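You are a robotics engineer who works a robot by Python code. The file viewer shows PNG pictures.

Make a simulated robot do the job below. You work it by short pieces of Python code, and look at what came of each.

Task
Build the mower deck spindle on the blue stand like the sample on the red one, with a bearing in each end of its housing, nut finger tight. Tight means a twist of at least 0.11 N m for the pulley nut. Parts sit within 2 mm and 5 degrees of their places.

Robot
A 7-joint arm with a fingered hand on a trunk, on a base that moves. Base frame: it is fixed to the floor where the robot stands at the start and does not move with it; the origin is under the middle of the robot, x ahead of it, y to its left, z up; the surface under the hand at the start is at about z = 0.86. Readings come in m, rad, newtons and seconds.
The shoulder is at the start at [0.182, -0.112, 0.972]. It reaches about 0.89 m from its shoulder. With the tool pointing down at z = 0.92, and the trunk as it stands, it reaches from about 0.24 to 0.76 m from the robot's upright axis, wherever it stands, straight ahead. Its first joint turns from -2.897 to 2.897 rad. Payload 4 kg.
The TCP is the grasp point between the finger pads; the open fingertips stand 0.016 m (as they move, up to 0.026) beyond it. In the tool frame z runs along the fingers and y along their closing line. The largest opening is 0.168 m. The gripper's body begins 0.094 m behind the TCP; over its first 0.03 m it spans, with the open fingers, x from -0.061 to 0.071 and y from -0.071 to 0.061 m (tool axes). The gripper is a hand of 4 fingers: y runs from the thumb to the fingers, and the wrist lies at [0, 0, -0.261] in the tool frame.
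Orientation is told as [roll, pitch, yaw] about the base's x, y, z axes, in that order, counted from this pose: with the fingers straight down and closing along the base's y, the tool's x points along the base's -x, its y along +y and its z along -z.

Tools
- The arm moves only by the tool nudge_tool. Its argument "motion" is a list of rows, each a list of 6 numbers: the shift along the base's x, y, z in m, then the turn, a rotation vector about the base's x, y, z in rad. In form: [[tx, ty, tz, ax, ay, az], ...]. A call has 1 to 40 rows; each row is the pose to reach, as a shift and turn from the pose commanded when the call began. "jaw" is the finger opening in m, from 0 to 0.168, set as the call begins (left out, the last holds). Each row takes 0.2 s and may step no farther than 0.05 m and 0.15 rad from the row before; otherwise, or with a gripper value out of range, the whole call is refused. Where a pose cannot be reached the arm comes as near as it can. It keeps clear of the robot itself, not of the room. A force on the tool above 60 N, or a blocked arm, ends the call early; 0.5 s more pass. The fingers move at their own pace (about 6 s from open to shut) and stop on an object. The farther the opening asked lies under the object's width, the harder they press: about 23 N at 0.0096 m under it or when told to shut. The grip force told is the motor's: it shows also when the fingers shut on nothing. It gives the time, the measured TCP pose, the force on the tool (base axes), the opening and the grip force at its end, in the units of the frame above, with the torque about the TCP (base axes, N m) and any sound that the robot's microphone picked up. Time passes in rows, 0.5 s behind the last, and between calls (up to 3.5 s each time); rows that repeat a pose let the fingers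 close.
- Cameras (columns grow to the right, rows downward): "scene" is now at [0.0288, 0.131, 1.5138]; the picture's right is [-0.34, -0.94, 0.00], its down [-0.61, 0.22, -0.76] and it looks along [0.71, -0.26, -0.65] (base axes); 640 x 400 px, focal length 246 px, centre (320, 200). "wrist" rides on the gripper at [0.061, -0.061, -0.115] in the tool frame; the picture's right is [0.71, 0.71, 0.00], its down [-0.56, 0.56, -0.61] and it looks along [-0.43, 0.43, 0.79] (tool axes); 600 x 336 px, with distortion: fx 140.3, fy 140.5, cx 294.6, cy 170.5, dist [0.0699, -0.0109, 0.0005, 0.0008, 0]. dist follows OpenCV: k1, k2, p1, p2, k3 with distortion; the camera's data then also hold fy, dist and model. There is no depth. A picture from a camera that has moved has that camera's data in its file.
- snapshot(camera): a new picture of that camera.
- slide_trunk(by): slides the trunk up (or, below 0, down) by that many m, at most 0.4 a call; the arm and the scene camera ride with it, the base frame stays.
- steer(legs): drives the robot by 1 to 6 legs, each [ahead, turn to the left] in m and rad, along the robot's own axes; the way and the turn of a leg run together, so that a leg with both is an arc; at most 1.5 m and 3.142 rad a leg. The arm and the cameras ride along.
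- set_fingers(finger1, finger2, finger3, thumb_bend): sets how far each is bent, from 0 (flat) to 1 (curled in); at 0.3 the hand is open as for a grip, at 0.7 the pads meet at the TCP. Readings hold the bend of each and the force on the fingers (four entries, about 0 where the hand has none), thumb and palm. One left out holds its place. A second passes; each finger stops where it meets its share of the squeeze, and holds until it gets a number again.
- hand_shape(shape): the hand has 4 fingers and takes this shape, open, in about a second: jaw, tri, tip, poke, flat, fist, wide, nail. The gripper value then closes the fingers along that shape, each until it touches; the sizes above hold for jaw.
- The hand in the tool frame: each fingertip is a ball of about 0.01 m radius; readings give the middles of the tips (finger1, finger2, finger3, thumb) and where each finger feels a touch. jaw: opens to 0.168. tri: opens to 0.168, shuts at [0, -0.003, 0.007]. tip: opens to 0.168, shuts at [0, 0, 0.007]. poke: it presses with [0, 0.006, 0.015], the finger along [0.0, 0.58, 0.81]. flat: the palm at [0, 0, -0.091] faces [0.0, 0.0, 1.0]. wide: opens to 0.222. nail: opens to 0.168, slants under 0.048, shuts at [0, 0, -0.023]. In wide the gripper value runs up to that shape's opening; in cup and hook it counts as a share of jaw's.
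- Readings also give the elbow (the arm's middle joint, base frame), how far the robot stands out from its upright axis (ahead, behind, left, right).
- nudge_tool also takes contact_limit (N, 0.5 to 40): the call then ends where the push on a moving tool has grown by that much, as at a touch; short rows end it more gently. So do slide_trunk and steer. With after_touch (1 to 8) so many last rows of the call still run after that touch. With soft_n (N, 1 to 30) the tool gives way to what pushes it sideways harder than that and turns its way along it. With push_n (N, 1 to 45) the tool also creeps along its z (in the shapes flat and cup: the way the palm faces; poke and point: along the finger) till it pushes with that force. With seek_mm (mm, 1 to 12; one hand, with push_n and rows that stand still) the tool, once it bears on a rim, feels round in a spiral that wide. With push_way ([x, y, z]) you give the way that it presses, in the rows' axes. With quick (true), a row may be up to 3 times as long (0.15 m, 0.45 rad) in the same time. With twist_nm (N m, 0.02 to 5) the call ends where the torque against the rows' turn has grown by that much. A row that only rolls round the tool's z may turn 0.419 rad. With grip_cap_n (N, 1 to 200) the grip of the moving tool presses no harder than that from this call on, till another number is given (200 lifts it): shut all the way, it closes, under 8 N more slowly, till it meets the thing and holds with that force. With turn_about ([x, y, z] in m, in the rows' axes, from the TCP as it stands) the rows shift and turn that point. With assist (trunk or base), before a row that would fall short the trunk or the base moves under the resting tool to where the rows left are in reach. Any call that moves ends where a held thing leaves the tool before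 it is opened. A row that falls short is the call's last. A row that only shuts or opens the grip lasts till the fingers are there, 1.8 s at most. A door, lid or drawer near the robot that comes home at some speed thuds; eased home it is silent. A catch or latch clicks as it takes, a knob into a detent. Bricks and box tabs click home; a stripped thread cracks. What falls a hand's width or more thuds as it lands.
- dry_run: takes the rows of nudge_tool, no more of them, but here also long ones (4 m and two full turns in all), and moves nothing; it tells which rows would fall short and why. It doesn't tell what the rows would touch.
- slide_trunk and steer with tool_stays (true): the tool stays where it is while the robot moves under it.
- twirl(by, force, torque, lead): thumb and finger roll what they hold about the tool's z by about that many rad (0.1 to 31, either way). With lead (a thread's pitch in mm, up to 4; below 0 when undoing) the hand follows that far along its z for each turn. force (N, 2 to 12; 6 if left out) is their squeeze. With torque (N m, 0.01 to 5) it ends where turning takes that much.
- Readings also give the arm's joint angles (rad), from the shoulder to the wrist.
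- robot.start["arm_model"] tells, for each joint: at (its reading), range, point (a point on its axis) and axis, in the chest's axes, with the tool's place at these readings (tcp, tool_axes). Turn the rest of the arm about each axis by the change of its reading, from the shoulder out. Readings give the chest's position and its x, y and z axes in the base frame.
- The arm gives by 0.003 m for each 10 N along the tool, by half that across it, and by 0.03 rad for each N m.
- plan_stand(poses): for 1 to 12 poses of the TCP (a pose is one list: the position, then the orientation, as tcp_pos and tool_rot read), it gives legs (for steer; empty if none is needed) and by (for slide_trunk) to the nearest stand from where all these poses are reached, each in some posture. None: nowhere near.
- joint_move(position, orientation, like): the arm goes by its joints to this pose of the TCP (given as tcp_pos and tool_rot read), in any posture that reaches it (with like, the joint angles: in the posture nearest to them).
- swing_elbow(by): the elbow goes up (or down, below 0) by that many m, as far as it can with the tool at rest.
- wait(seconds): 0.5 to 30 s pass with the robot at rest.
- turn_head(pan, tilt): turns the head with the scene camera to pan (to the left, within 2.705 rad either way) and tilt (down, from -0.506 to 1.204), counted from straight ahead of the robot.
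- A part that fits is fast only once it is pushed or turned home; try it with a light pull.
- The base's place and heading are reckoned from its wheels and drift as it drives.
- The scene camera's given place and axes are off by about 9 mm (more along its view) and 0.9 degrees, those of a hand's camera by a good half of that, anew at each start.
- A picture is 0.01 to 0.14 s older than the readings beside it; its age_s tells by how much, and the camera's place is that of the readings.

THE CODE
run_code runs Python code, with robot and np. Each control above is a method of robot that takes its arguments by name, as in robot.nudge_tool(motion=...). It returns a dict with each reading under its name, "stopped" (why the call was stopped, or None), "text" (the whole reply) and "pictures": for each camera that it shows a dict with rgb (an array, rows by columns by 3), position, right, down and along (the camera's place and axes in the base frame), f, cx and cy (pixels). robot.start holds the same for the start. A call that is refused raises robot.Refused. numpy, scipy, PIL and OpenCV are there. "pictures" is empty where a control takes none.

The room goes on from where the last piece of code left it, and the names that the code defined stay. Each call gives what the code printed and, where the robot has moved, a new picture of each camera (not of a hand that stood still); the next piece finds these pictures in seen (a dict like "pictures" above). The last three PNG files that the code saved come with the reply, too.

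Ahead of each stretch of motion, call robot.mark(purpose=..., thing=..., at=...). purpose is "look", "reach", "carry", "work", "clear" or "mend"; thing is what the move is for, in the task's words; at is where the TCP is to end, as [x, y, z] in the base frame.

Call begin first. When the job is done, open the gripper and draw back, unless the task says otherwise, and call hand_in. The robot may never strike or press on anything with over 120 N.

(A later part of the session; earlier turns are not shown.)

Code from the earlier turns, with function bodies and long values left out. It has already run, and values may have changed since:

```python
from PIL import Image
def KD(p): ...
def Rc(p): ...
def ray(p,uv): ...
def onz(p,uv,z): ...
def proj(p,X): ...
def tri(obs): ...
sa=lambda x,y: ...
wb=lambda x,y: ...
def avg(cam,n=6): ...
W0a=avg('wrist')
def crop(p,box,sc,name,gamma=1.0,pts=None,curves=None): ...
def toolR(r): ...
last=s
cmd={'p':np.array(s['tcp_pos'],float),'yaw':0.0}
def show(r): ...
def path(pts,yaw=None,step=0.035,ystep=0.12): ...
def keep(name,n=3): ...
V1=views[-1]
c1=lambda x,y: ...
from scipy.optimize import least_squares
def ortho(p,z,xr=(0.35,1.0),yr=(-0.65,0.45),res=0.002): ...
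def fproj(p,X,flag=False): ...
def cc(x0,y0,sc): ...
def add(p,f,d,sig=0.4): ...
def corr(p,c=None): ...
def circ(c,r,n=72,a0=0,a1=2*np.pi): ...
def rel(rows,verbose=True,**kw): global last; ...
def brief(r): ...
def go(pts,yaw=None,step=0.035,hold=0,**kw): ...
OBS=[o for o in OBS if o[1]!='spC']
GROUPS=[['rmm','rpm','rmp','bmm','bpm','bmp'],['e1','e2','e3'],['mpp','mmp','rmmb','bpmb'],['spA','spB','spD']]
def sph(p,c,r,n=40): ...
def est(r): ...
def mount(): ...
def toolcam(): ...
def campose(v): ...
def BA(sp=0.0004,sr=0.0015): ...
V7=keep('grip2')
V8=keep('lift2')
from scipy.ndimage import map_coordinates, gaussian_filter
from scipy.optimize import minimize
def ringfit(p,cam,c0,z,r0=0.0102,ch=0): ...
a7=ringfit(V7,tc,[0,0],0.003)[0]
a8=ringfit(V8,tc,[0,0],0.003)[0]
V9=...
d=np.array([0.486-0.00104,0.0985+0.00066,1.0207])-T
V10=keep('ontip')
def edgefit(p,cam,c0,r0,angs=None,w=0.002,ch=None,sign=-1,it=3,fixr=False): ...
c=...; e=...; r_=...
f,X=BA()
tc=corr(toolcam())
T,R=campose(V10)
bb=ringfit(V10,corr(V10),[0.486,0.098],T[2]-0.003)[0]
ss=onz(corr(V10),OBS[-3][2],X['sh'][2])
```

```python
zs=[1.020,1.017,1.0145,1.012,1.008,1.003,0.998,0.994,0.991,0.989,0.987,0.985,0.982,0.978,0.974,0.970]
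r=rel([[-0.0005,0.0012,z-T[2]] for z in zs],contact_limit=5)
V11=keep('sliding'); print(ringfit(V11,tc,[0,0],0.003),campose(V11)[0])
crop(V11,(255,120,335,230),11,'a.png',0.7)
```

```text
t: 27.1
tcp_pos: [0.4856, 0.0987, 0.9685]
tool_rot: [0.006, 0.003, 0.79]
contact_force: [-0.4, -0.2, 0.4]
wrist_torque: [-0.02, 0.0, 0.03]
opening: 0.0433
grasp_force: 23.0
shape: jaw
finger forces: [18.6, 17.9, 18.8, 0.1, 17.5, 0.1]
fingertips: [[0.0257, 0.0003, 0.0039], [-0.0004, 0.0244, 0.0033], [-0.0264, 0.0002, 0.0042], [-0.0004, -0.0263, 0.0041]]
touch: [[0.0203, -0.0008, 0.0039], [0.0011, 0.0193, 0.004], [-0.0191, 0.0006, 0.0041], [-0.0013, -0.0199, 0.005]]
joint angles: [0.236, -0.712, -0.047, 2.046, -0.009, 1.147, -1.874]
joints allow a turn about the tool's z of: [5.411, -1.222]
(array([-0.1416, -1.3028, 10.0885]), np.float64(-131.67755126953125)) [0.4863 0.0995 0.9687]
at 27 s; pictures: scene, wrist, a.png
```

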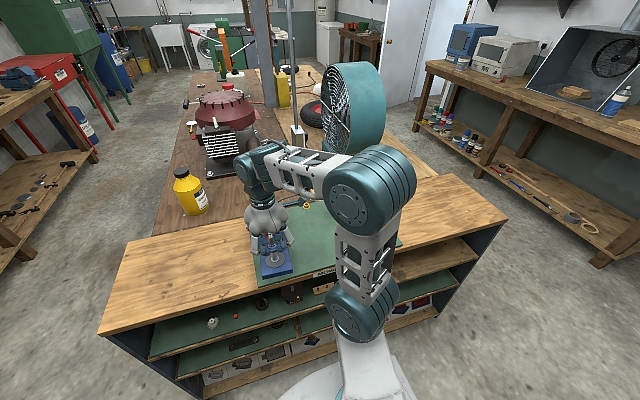

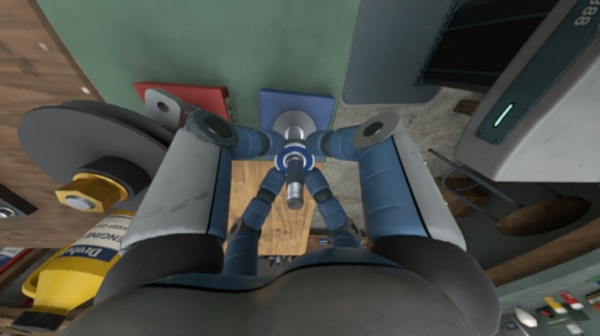

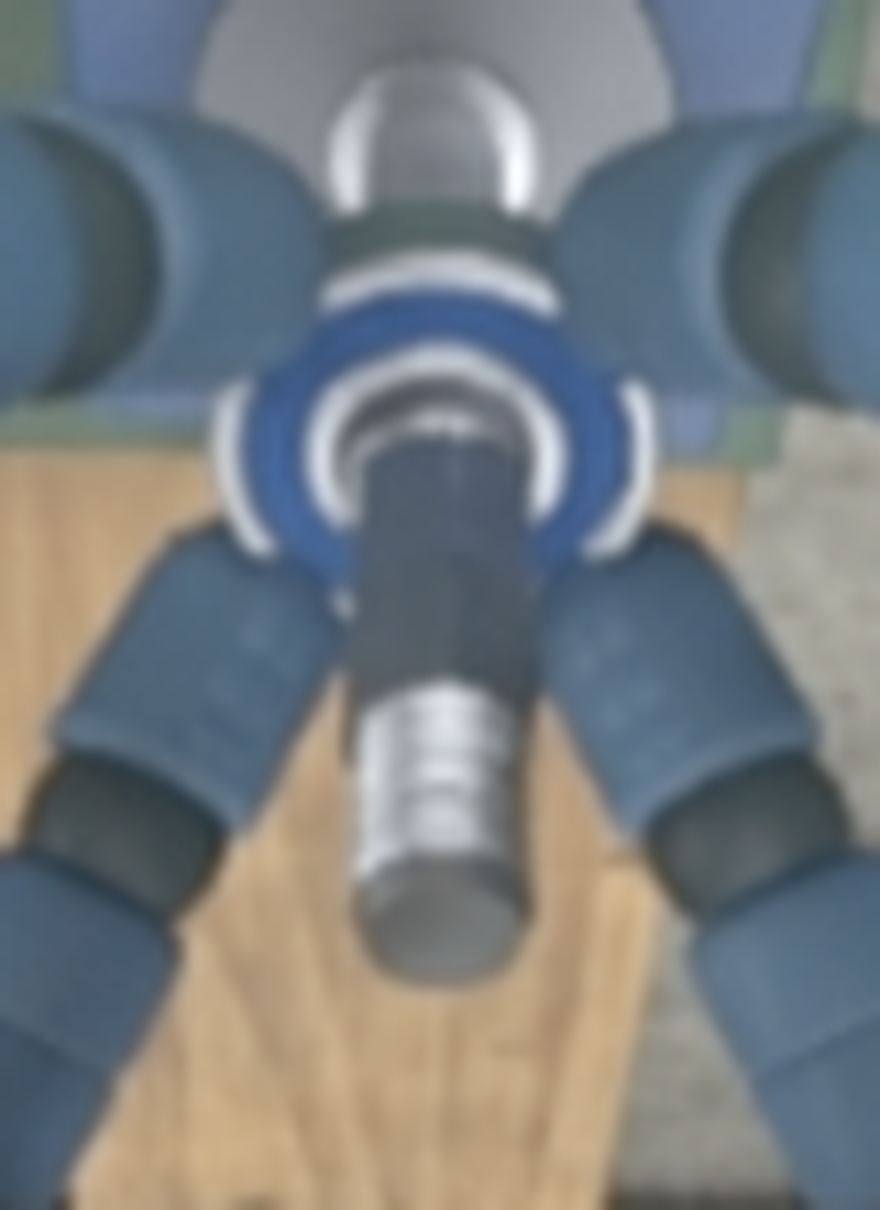

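```python
T=campose(V11)[0]
zs=[0.964,0.959,0.954,0.949,0.944,0.940,0.9365,0.934,0.932,0.9305]
r=rel([[-0.0005,0,z-T[2]] for z in zs],contact_limit=5)
V12=keep('low'); print(ringfit(V12,tc,[0,0],0.003),campose(V12)[0])
crop(V12,(240,115,350,270),7,'a.png',0.6)
```

```text
t: 29.5
tcp_pos: [0.4859, 0.1002, 0.9299]
tool_rot: [0.006, 0.003, 0.79]
contact_force: [0.3, -0.1, 0.2]
wrist_torque: [0.0, -0.03, 0.01]
opening: 0.0425
grasp_force: 23.5
shape: jaw
finger forces: [18.6, 18.5, 18.9, 0.1, 17.8, 0.0]
fingertips: [[0.0257, 0.0003, 0.0039], [-0.0004, 0.0244, 0.0033], [-0.0264, 0.0002, 0.0042], [-0.0002, -0.0262, 0.0047]]
touch: [[0.0197, -0.0011, 0.0036], [0.0015, 0.0189, 0.0046], [-0.0199, 0.001, 0.0045], [-0.0006, -0.0206, 0.0043]]
joint angles: [0.241, -0.723, 0.009, 2.126, -0.007, 1.012, -1.873]
joints allow a turn about the tool's z of: [5.411, -1.222]
(array([-0.1312, -1.3576, 10.0869]), np.float64(-121.97854614257812)) [0.4864 0.1014 0.9303]
at 29 s; pictures: scene, wrist, a.png
```

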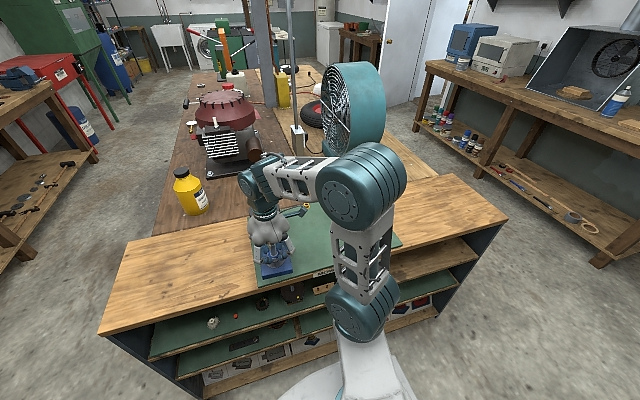

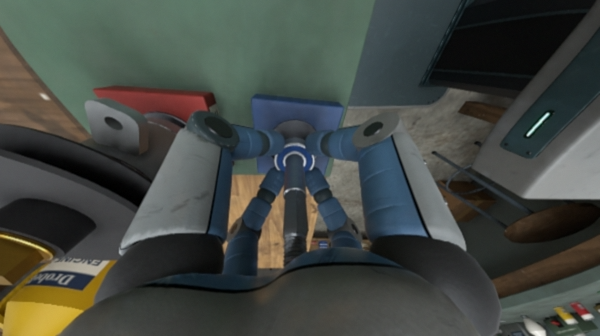

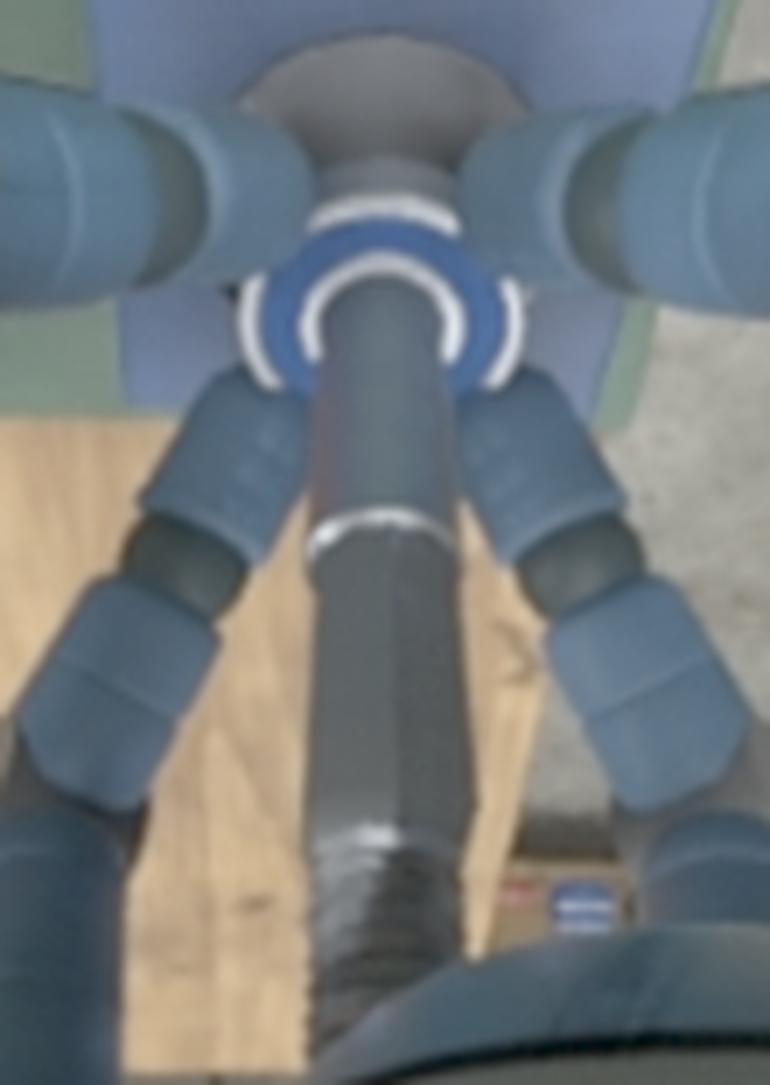

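```python
robot.mark(purpose='clear',thing='lower bearing',at=[0.486,0.100,0.930])
r=rel([[0,0,0]],jaw=0.052)
V13=keep('rel1'); q=corr(V13); T=campose(V13)[0]; print(T)
for z in (0.910,0.912,0.914,0.916,0.92): print(z,ringfit(V13,q,[0.486,0.099],z))
crop(V13,(240,105,350,210),10,'a.png',0.6)
```

```text
t: 30.7
tcp_pos: [0.4859, 0.1002, 0.9299]
tool_rot: [0.006, 0.003, 0.79]
contact_force: [0.8, 0.6, 0.3]
mean force: [0.17, -0.13, -0.3]
wrist_torque: [0.02, 0.02, 0.04]
opening: 0.0522
grasp_force: 0.1
shape: jaw
finger forces: [0.0, 0.0, 0.0, 0.0, 0.0, 0.0]
fingertips: [[0.0348, -0.0002, 0.006], [-0.0002, 0.0348, 0.0067], [-0.0341, -0.0004, 0.0061], [-0.0006, -0.0357, 0.0075]]
joint angles: [0.241, -0.721, 0.009, 2.126, -0.007, 1.011, -1.873]
joints allow a turn about the tool's z of: [5.411, -1.222]
[0.4864 0.1014 0.9302]
0.91 (array([487.3469, 103.2547,  10.4691]), np.float64(-131.096923828125))
0.912 (array([487.3689, 102.0381,  10.3086]), np.float64(-131.096923828125))
0.914 (array([487.3911, 100.82  ,  10.1479]), np.float64(-131.09690856933594))
0.916 (array([487.4137,  99.6028,   9.987 ]), np.float64(-131.096923828125))
0.92 (array([487.4581,  97.1685,   9.6659]), np.float64(-131.09690856933594))
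at 31 s; pictures: scene, wrist, a.png
```

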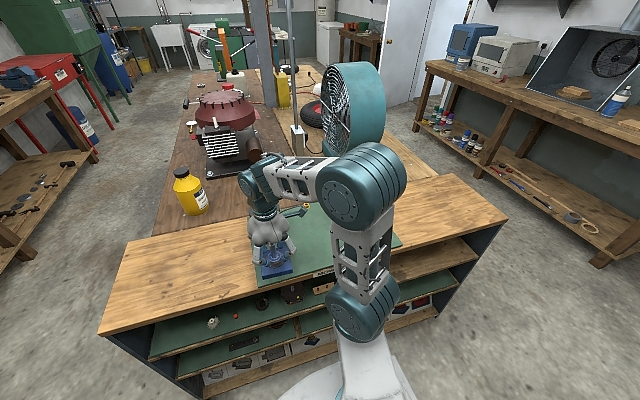

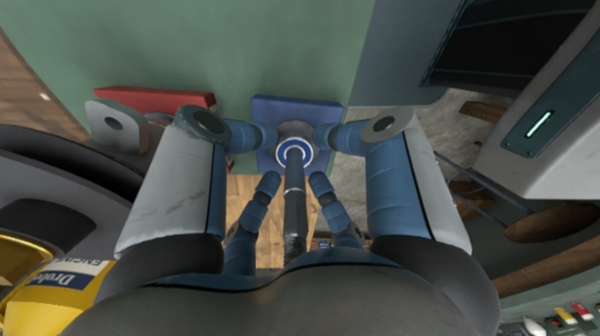

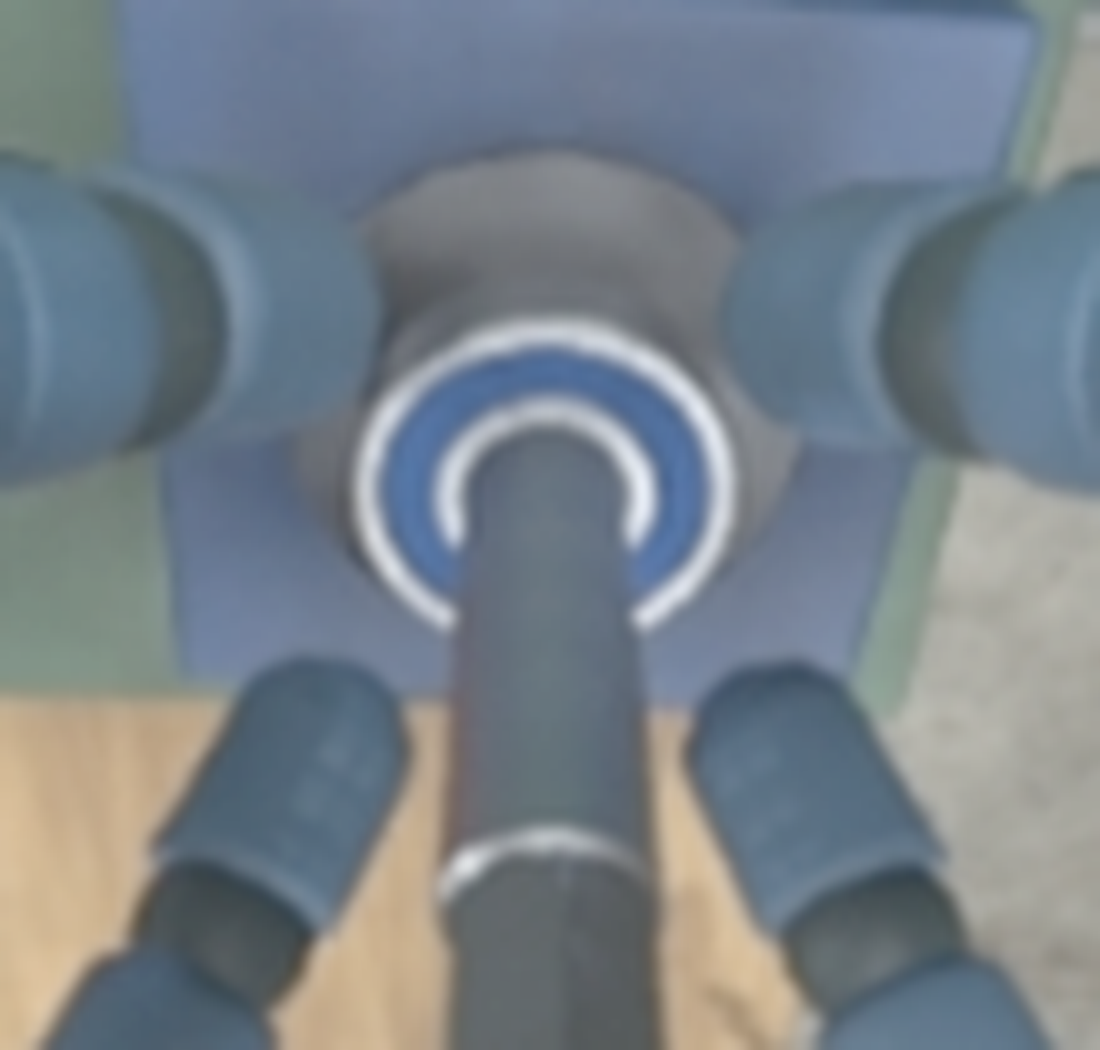

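```python
for z in (0.899,0.901,0.903,0.905):
    print(z,[np.round(edgefit(v,corr(v),[0.486,0.0988,z],0.012,angs=np.arange(-210,30,6),w=0.002)[0][:2]-edgefit(v,corr(v),X['fl'],0.029,angs=np.arange(-230,50,6),w=0.003,ch=[1,0,0])[0][:2],4) for v in (V9,V10)])
for n in ('e1','e2','e3','ht','se','st','rmm','rpm','rmp','bmm','bpm','bmp'): print(n,X[n])
hc=np.mean([X[n] for n in ('e1','e2','e3')],0); print(hc,[np.degrees(np.arctan2(*(X[n]-hc)[1::-1])) for n in ('e1','e2','e3')],np.degrees(np.arctan2(*(X['se']-X['st'])[1::-1])))
def go2(pts,yaw,ywin=(0,1),step=0.03,start=None,dry=False,**kw):
    if start is not None: cmd['p']=np.array(start,float)
    rows=path(pts,None,step); n=len(rows)
    dy=yaw-last['tool_rot'][2]
    while abs(dy)*1.5/(n*(ywin[1]-ywin[0]))>0.145 and n<40:
        step*=0.93; rows=path(pts,None,step); n=len(rows)
    t=np.clip((np.arange(1,n+1)/n-ywin[0])/(ywin[1]-ywin[0]),0,1); e=3*t*t-2*t**3
    rows=[q[:3]+[0,0,dy*x] for q,x in zip(rows,e)]
    if dry: return rows
    return rel(rows,**kw)
robot.mark(purpose='clear',thing='lower bearing',at=[0.486,0.099,1.045])
rows=go2([[0.486,0.100,1.00],[0.487,0.098,1.04],[0.54,-0.01,1.065],[0.625,-0.16,1.03],[hc[0],hc[1],0.985]],np.radians(-17),ywin=(0.3,0.97),step=0.04,start=campose(V13)[0],dry=True)
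robot.mark(purpose='reach',thing='housing',at=[hc[0],hc[1],0.945])
r=rel(rows,jaw=0.068)
V14=keep('abovehousing'); q=corr(V14); print(campose(V14)[0])
crop(V14,(220,80,380,210),8,'a.png',0.8,pts=fproj(q,np.array([X[n] for n in ('e1','e2','e3')])),curves=[fproj(q,circ(X['ht'],0.026))])
```

```text
0.899 [array([-0.0001,  0.0008]), array([-0.0002,  0.001 ])]
0.901 [array([-0.0001,  0.0002]), array([-0.0002,  0.0003])]
0.903 [array([-0.0001, -0.0004]), array([-0.0002, -0.0003])]
0.905 [array([-0.0001, -0.001 ]), array([-0.0002, -0.001 ])]
e1 [ 0.6302 -0.223   0.9256]
e2 [ 0.5982 -0.1508  0.9255]
e3 [ 0.678  -0.1589  0.9256]
ht [ 0.6365 -0.1777  0.9415]
se [0.5915 0.0551 0.9547]
st [0.6157 0.0954 1.0173]
rmm [0.5696 0.0528 0.8923]
rpm [0.6584 0.0515 0.8924]
rmp [0.5725 0.1402 0.8925]
bmm [0.4381 0.0582 0.8924]
bpm [0.5265 0.0516 0.8925]
bmp [0.4451 0.1457 0.8926]
[ 0.6355 -0.1775  0.9256] [np.float64(-96.5785841630827), np.float64(144.29560081065696), np.float64(23.718953962924644)] -120.95484299080542
t: 34.6
tcp_pos: [0.6319, -0.1815, 0.9869]
tool_rot: [0.003, 0.004, -0.296]
contact_force: [0.0, 1.3, -0.3]
wrist_torque: [0.01, -0.01, 0.02]
opening: 0.0685
grasp_force: 0.0
shape: jaw
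finger forces: [0.0, 0.0, 0.0, 0.1, 0.1, 0.1]
fingertips: [[0.0435, -0.0003, 0.006], [-0.0002, 0.0429, 0.006], [-0.0446, 0.0, 0.0063], [-0.0001, -0.0427, 0.0078]]
joint angles: [0.445, -0.187, 0.464, 1.312, -0.016, 1.367, -1.518]
joints allow a turn about the tool's z of: [4.712, -1.571]
[ 0.631  -0.1816  0.9874]
at 35 s; pictures: scene, wrist, a.png
```

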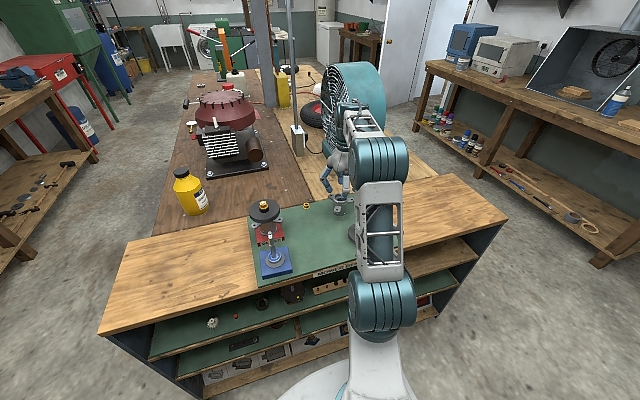

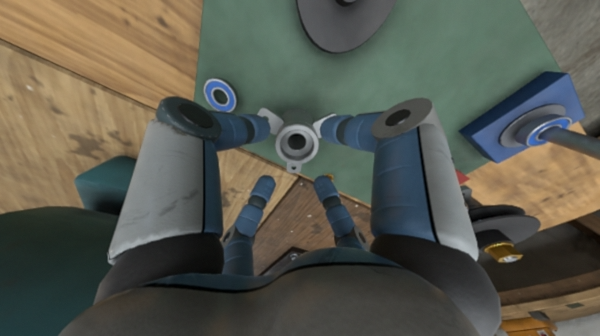

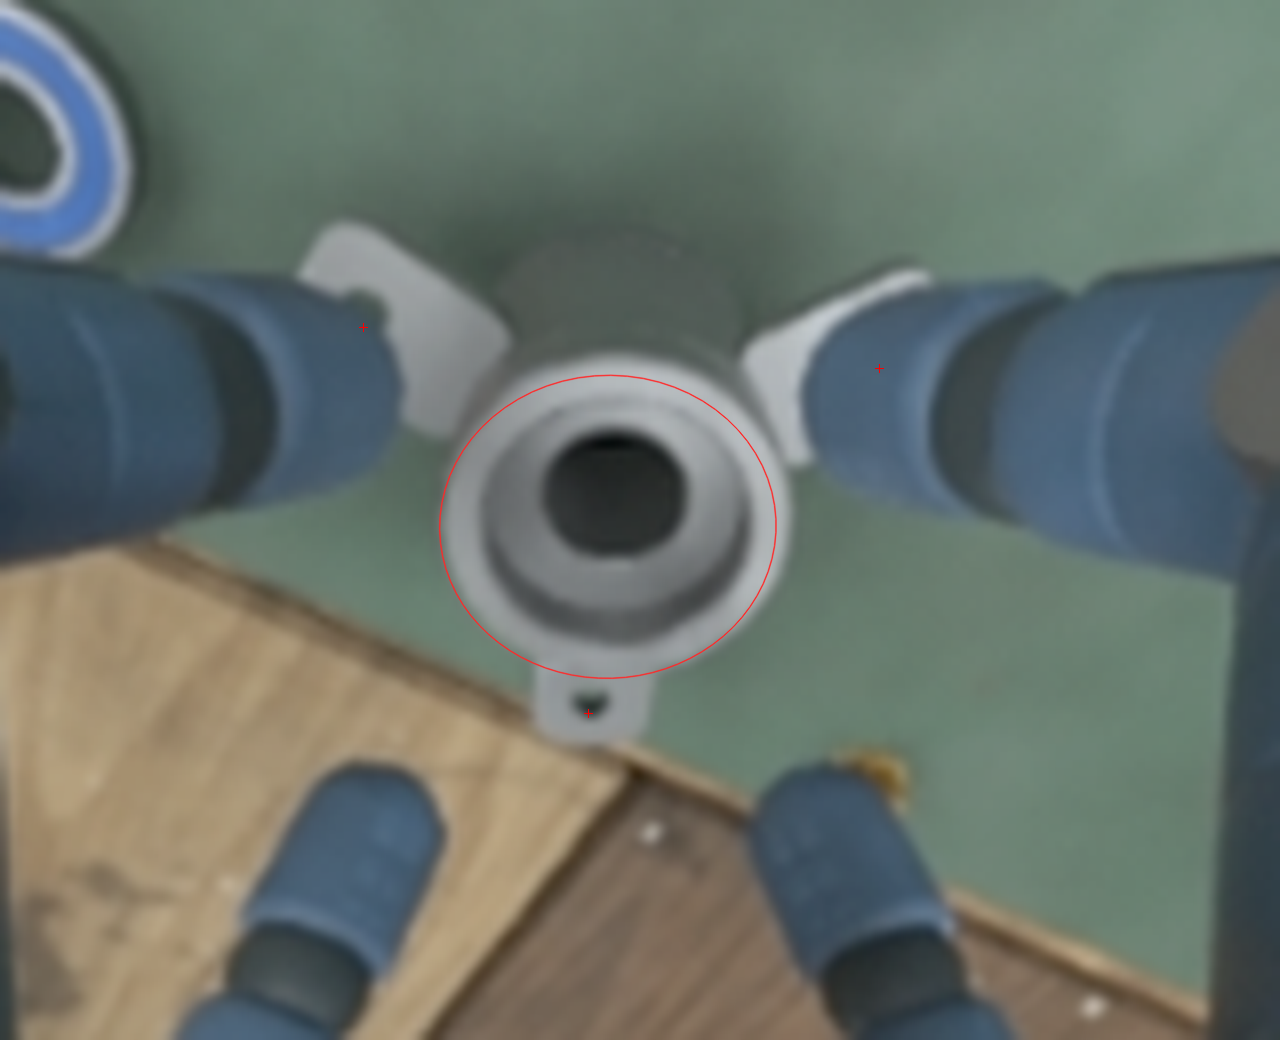

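```python
add(V14,cc(220,80,8),dict(e3=(591,703),spD=(652,832),spB=(1092,1007)))
OBS=[o for o in OBS if not (o[1]=='ht' and o[0] is W0a)]
for v,an in ((V14,np.arange(60,345,5)),(V1,np.arange(90,340,5)),(W0a,np.arange(60,345,5))):
    c,r_,e=edgefit(v,corr(v),[0.635,-0.1775,0.9415],0.027,angs=an,w=0.003); print(c,r_,e); OBS.append((v,'ht',fproj(corr(v),c)[0],0.25))
b2=onz(corr(V14),(220,95),0.8848)
for v in (V14,W0a):
    c,r_,e=edgefit(v,corr(v),b2,0.0175,w=0.003,ch=[-1,0,1]); print('b2',c,r_,e); OBS.append((v,'b2',fproj(corr(v),c)[0],0.3))
GROUPS[-1].append('b2')
f,X=BA(0.0007,0.002)
for n in ('ht','e1','e2','e3','b2','sh','fl'): print(n,X[n])
print(f.x[12:12+6*10].reshape(-1,6))
tc=corr(toolcam())
q=corr(V14); hc14=edgefit(V14,q,X['ht'],0.027,angs=np.arange(60,345,5),w=0.003); print(hc14,campose(V14)[0])
crop(V14,(450,60,600,180),8,'a.png',0.7)
ims=[ortho(corr(v),0.902,(0.44,0.56),(-0.26,-0.14),0.0003)[0] for v in (W0a,V1,V14)]
Image.fromarray((255*(np.hstack(ims)/255.)**.6).astype(np.uint8)).save('b.png')
```

```text
[ 0.6346 -0.1773  0.9415] 0.026625373008468824 0.1033071037492006
[ 0.6364 -0.1773  0.9415] 0.026422531637660798 0.1710038220287917
[ 0.6375 -0.1772  0.9415] 0.026796562010347063 0.374113702186863
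b2 [ 0.6457 -0.2865  0.8848] 0.017001929039229844 0.09764792991337479
b2 [ 0.6488 -0.2862  0.8848] 0.018231793147335817 0.5513223598456167
cost 75.04040629765076 w [-0.0016  0.0026  0.009   0.0015  0.005  -0.006 ] s [ 0.0062  0.0009 -0.0067 -0.005   0.0068  0.0021]
ht [ 0.6354 -0.1772  0.9426]
e1 [ 0.6296 -0.2226  0.9255]
e2 [ 0.5978 -0.1504  0.9255]
e3 [ 0.6771 -0.1592  0.9256]
b2 [ 0.6467 -0.2859  0.8853]
sh [0.4863 0.0993 1.0177]
fl [0.4863 0.0993 0.897 ]
[[ 0.0004 -0.0004  0.      0.0008  0.002  -0.0002]
 [ 0.     -0.0003 -0.      0.0005 -0.0006 -0.    ]
 [ 0.0005 -0.0005 -0.0004  0.001   0.0006  0.0002]
 [-0.0003  0.0006 -0.     -0.0008 -0.0005 -0.0002]
 [ 0.0002  0.0008  0.0004 -0.0017  0.      0.0004]
 [ 0.      0.     -0.0003 -0.0001  0.0003 -0.0008]
 [-0.0001 -0.0001 -0.0001  0.0003 -0.0001 -0.    ]
 [-0.0004  0.0002  0.0001 -0.0004  0.0001  0.0004]
 [-0.0002  0.0006  0.0005 -0.0003 -0.0008 -0.0003]
 [ 0.6486 -0.0344  0.8853  0.6068 -0.0239  0.8852]]
(array([ 0.6344, -0.1773,  0.9426]), np.float64(0.02639266919938422), np.float64(0.11080748288957998)) [ 0.631  -0.1816  0.9874]
at 35 s; pictures: a.png, b.png
```

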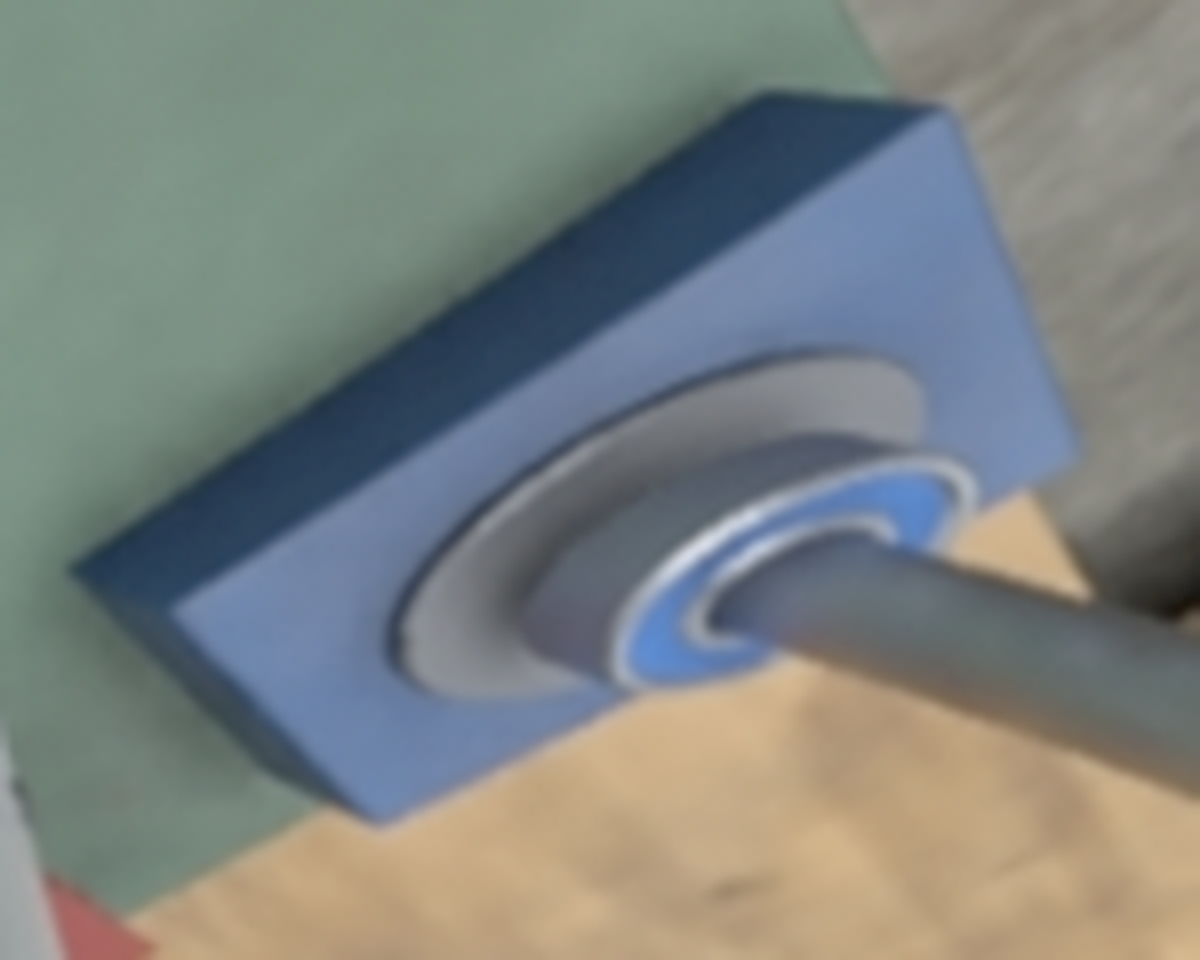

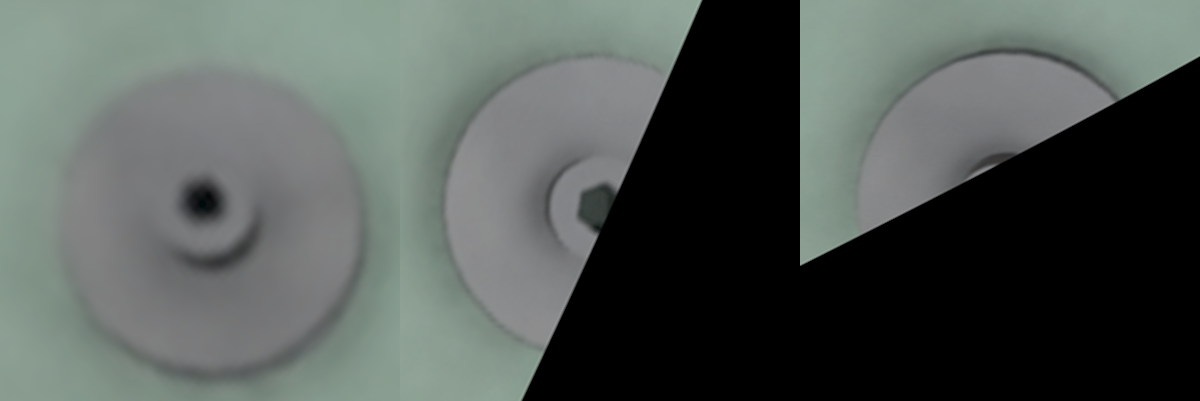

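```python
bad=[i for i,rr in enumerate(f.fun[:2*len(OBS)].reshape(-1,2)) if np.abs(rr).max()>3]
print([(OBS[i][0].get('name'),OBS[i][1]) for i in bad]); OBS=[o for i,o in enumerate(OBS) if i not in bad]
add(V14,cc(450,60,8),dict(bpm=(172,609),bmm=(948,108),bmp=(1082,457),bpmb=(66,571)))
f,X=BA(0.0007,0.002); tc=corr(toolcam())
for n in ('ht','e1','b2','sh'): print(n,X[n])
r=go2([[0.635,-0.1773,0.968],[0.635,-0.1773,0.9432]],np.radians(-17),step=0.012,start=(campose(V14)[0]+V14['tcp'])/2)
V15=keep('athousing'); q=corr(V15); T,R=campose(V15); print(T,edgefit(V15,q,X['ht'],0.0265,angs=np.arange(60,345,5),w=0.002))
crop(V15,(220,90,380,220),8,'a.png',0.8,curves=[fproj(q,circ(X['ht'],0.0265))])
```

```text
[('abovehousing', 'spB')]
cost 35.344883797705144 w [-0.0014  0.0022  0.0089 -0.0002  0.0042 -0.0063] s [ 0.0066  0.0007 -0.0068 -0.0052  0.0063  0.0027]
ht [ 0.6354 -0.1773  0.9426]
e1 [ 0.6295 -0.2226  0.9255]
b2 [ 0.6471 -0.2858  0.8851]
sh [0.4863 0.0992 1.0177]
t: 36.2
tcp_pos: [0.6367, -0.1743, 0.9394]
tool_rot: [0.004, 0.001, -0.295]
contact_force: [-0.7, -0.4, 1.5]
wrist_torque: [-0.07, 0.01, -0.02]
opening: 0.0685
grasp_force: 0.0
shape: jaw
finger forces: [0.1, 0.0, 0.0, 0.0, 0.8, 0.0]
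fingertips: [[0.0435, -0.0003, 0.006], [-0.0002, 0.0429, 0.006], [-0.0446, 0.0, 0.0063], [-0.0001, -0.0427, 0.0078]]
touch: [-, -, -, [0.0008, -0.0457, 0.0168]]
joint angles: [0.443, -0.202, 0.503, 1.414, -0.009, 1.227, -1.508]
joints allow a turn about the tool's z of: [4.712, -1.571]
[ 0.6356 -0.1734  0.9412] (array([ 0.6341, -0.1758,  0.9426]), np.float64(0.026104754849166786), np.float64(0.1488743365979199))
at 36 s; pictures: scene, wrist, a.png
```

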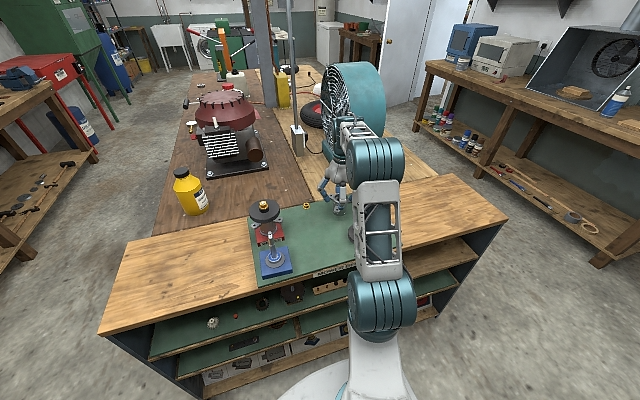

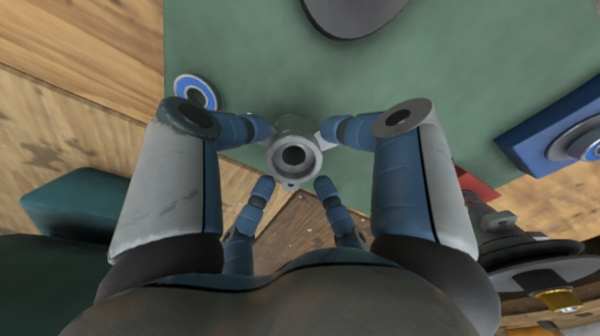

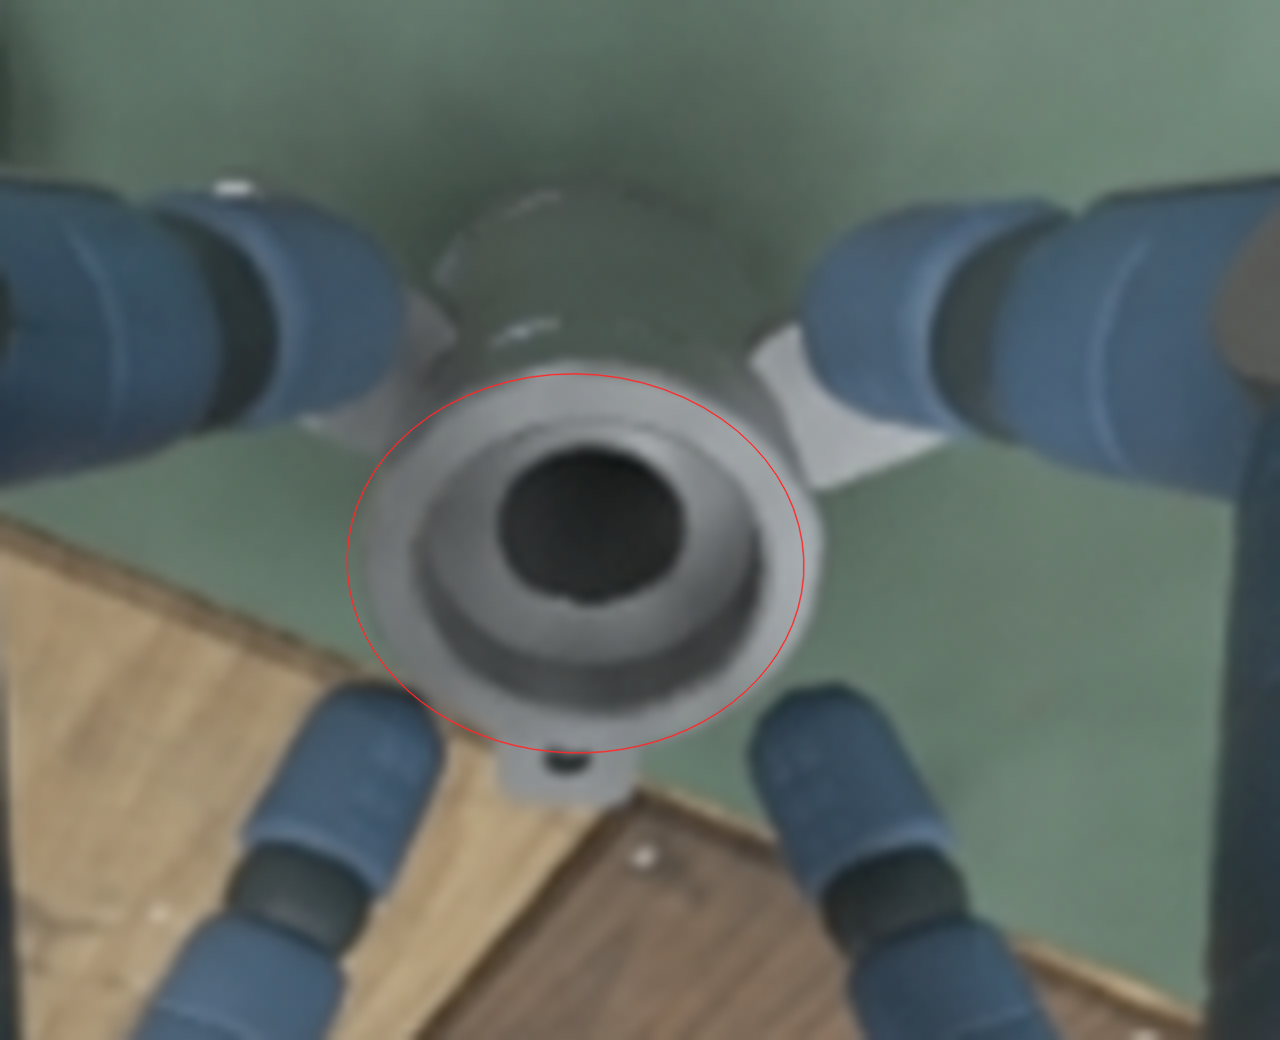

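```python
r=rel([[-0.0015,-0.0024,0.0005]]*4,jaw=0.042)
V16=keep('griph'); q=corr(V16); T,R=campose(V16); print(T,edgefit(V16,q,X['ht'],0.0265,angs=np.arange(60,345,5),w=0.002))
crop(V16,(240,100,350,200),10,'a.png',0.8,curves=[fproj(q,circ(X['ht'],0.0265))])
```

```text
t: 37.8
tcp_pos: [0.6371, -0.177, 0.94]
tool_rot: [0.004, 0.003, -0.295]
contact_force: [0.3, 0.7, -0.4]
mean force: [-0.15, -0.18, 0.15]
wrist_torque: [0.0, -0.03, 0.01]
opening: 0.053
grasp_force: 22.8
shape: jaw
finger forces: [18.2, 17.5, 17.4, 0.0, 18.4, 0.0]
fingertips: [[0.0329, -0.0002, 0.0051], [0.0003, 0.0335, 0.0048], [-0.0316, -0.0006, 0.0043], [0.0003, -0.0317, 0.0052]]
touch: [[0.0265, -0.0004, 0.0046], [0.0002, 0.0263, 0.0048], [-0.0262, -0.0012, 0.0045], [-0.0004, -0.0259, 0.0049]]
joint angles: [0.447, -0.201, 0.503, 1.414, -0.009, 1.227, -1.513]
joints allow a turn about the tool's z of: [4.712, -1.571]
[ 0.6353 -0.1756  0.9407] (array([ 0.6355, -0.1753,  0.9426]), np.float64(0.026385236379544992), np.float64(0.1912747759439358))
at 38 s; pictures: scene, wrist, a.png
```

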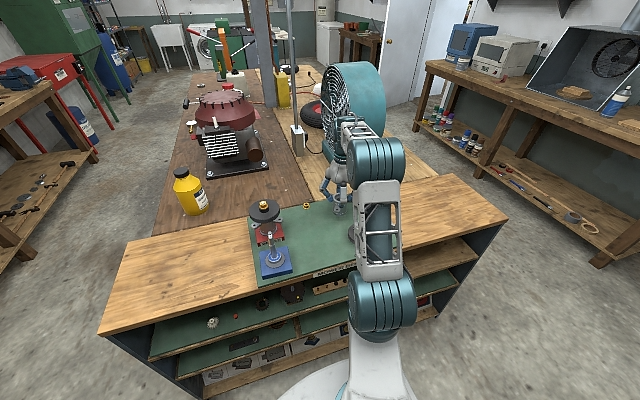

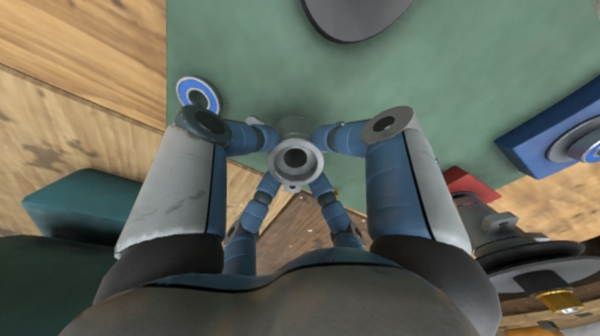

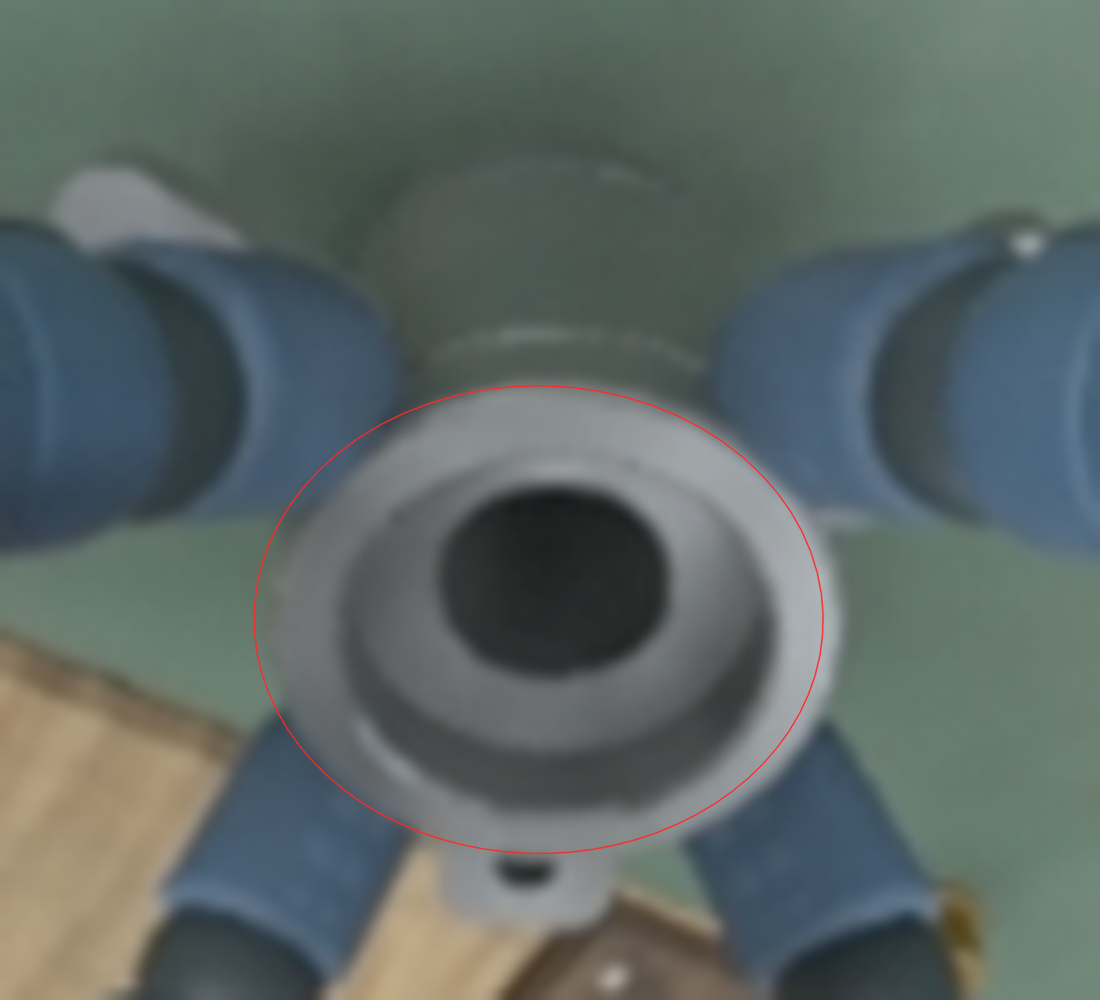

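```python
robot.mark(purpose='carry',thing='housing',at=[0.4863,0.0992,0.969])
r=go2([[0.634,-0.174,0.99],[0.58,-0.07,1.085],[0.50,0.075,1.108],[0.4863,0.0992,1.097]],np.radians(-45),ywin=(0.2,0.9),step=0.028,start=(campose(V16)[0]+V16['tcp'])/2)
V17=keep('hover_h'); q=corr(V17); T,R=campose(V17); print(T)
crop(V17,(240,80,350,200),9,'a.png',0.7,curves=[fproj(q,circ([0.4863,0.0992,0.9137],0.02))])
S17=avg('scene',3); crop(S17,(235,185,315,290),10,'b.png',0.8)
```

```text
t: 42.3
tcp_pos: [0.4867, 0.0953, 1.1003]
tool_rot: [0.001, 0.004, -0.79]
contact_force: [-0.4, 0.9, -2.7]
wrist_torque: [0.02, 0.03, -0.04]
opening: 0.0531
grasp_force: 23.2
shape: jaw
finger forces: [19.1, 17.4, 18.3, 0.1, 18.4, 0.0]
fingertips: [[0.0329, -0.0002, 0.0051], [0.0003, 0.0335, 0.0048], [-0.0316, -0.0006, 0.0043], [0.0003, -0.0317, 0.0052]]
touch: [[0.0274, 0.0001, 0.0048], [0.0003, 0.0258, 0.005], [-0.0258, 0.0004, 0.0046], [-0.0002, -0.0262, 0.0056]]
joint angles: [-0.171, -0.11, -0.187, 1.73, 0.113, 1.597, -0.614]
joints allow a turn about the tool's z of: [4.189, -2.618]
[0.4864 0.0981 1.0991]
at 42 s; pictures: scene, wrist, a.png, b.png
```

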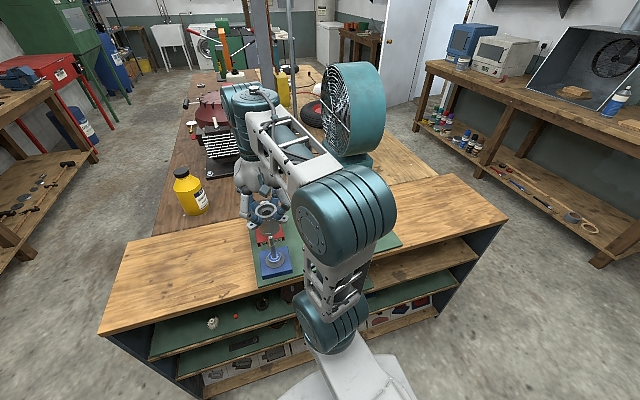

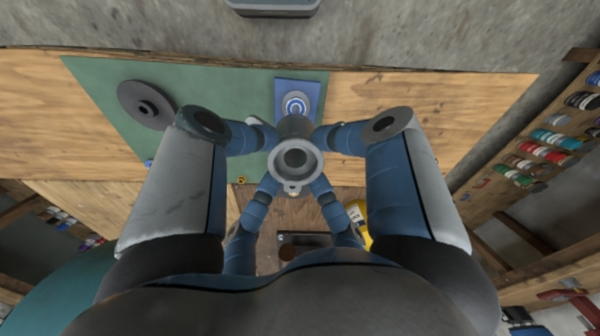

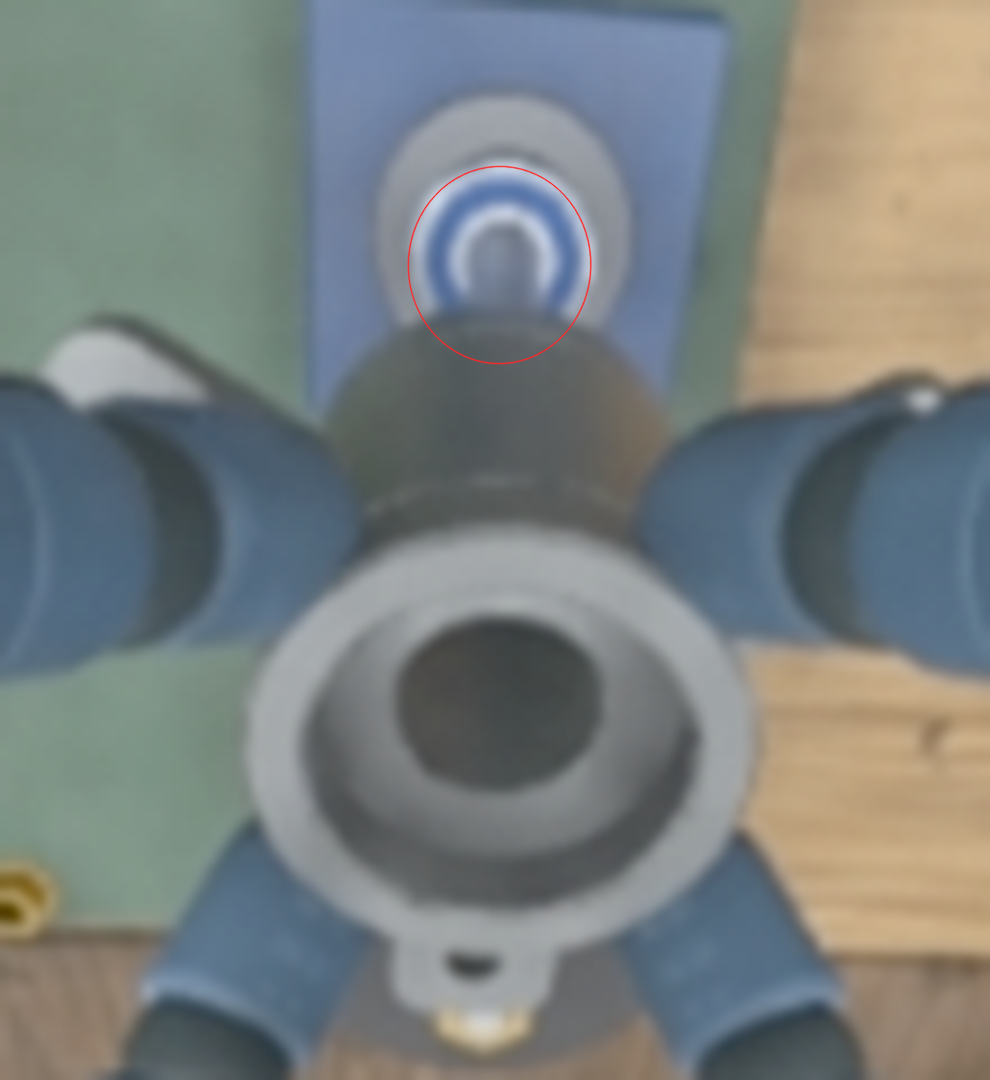

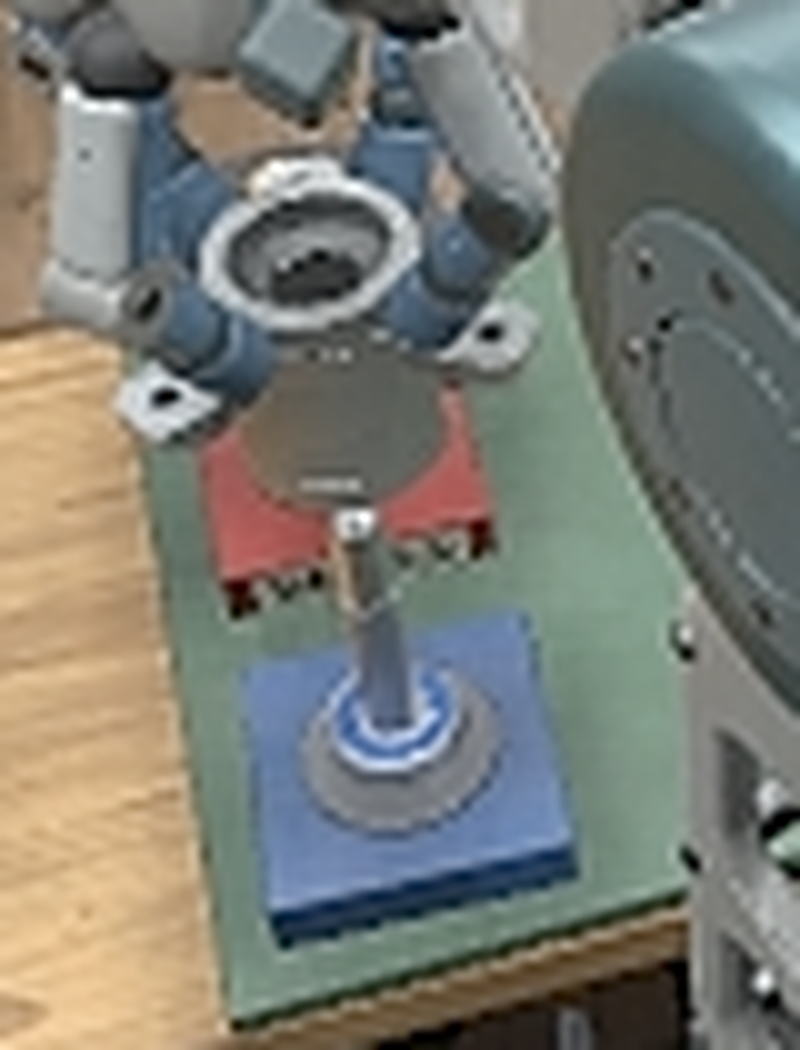

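```python
bc=edgefit(V17,q,[0.4863,0.0992,0.9137],0.017,angs=np.arange(70,290,5),w=0.003,ch=[-1,0,1]); fc=edgefit(V17,q,[0.4863,0.0992,0.897],0.029,angs=np.arange(70,290,5),w=0.003,ch=[1,0,0])
hh=edgefit(V17,q,T+[0,0,0.002],0.0265,angs=np.arange(30,330,5),w=0.002); print(bc,fc,hh,sep='\n')
d=(bc[0]+fc[0])/2-hh[0]; print(d)
zs=np.r_[np.linspace(T[2],1.016,18)[1:]]
r=rel([[d[0]*.7,d[1]*.7,z-T[2]] for z in zs],contact_limit=4)
V18=keep('h_on'); q=corr(V18); T,R=campose(V18); print(T)
crop(V18,(250,90,340,200),10,'a.png',0.7)
```

```text
(array([0.485 , 0.1   , 0.9137]), np.float64(0.017096039202985615), np.float64(0.09607217344957501))
(array([0.4852, 0.1001, 0.897 ]), np.float64(0.028980888594187414), np.float64(0.1099731035770924))
(array([0.4868, 0.098 , 1.1011]), np.float64(0.026352019466543572), np.float64(0.17697439372306617))
[-0.0016  0.002  -0.1958]
t: 46.3
tcp_pos: [0.4861, 0.0983, 1.0155]
tool_rot: [0.001, 0.004, -0.788]
contact_force: [-0.1, -0.3, -3.3]
wrist_torque: [0.0, 0.0, -0.01]
opening: 0.053
grasp_force: 23.1
shape: jaw
finger forces: [19.4, 17.4, 18.6, 0.1, 17.7, 0.1]
fingertips: [[0.0329, -0.0002, 0.0051], [0.0003, 0.0335, 0.0048], [-0.0316, -0.0006, 0.0043], [0.0003, -0.0317, 0.0052]]
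touch: [[0.0278, -0.0002, 0.005], [-0.0003, 0.0257, 0.0051], [-0.0253, -0.0002, 0.0047], [0.0001, -0.0263, 0.0052]]
joint angles: [-0.175, -0.079, -0.19, 2.025, -0.016, 1.309, -0.513]
joints allow a turn about the tool's z of: [3.84, -2.793]
[0.4852 0.099  1.0161]
at 46 s; pictures: scene, wrist, a.png
```

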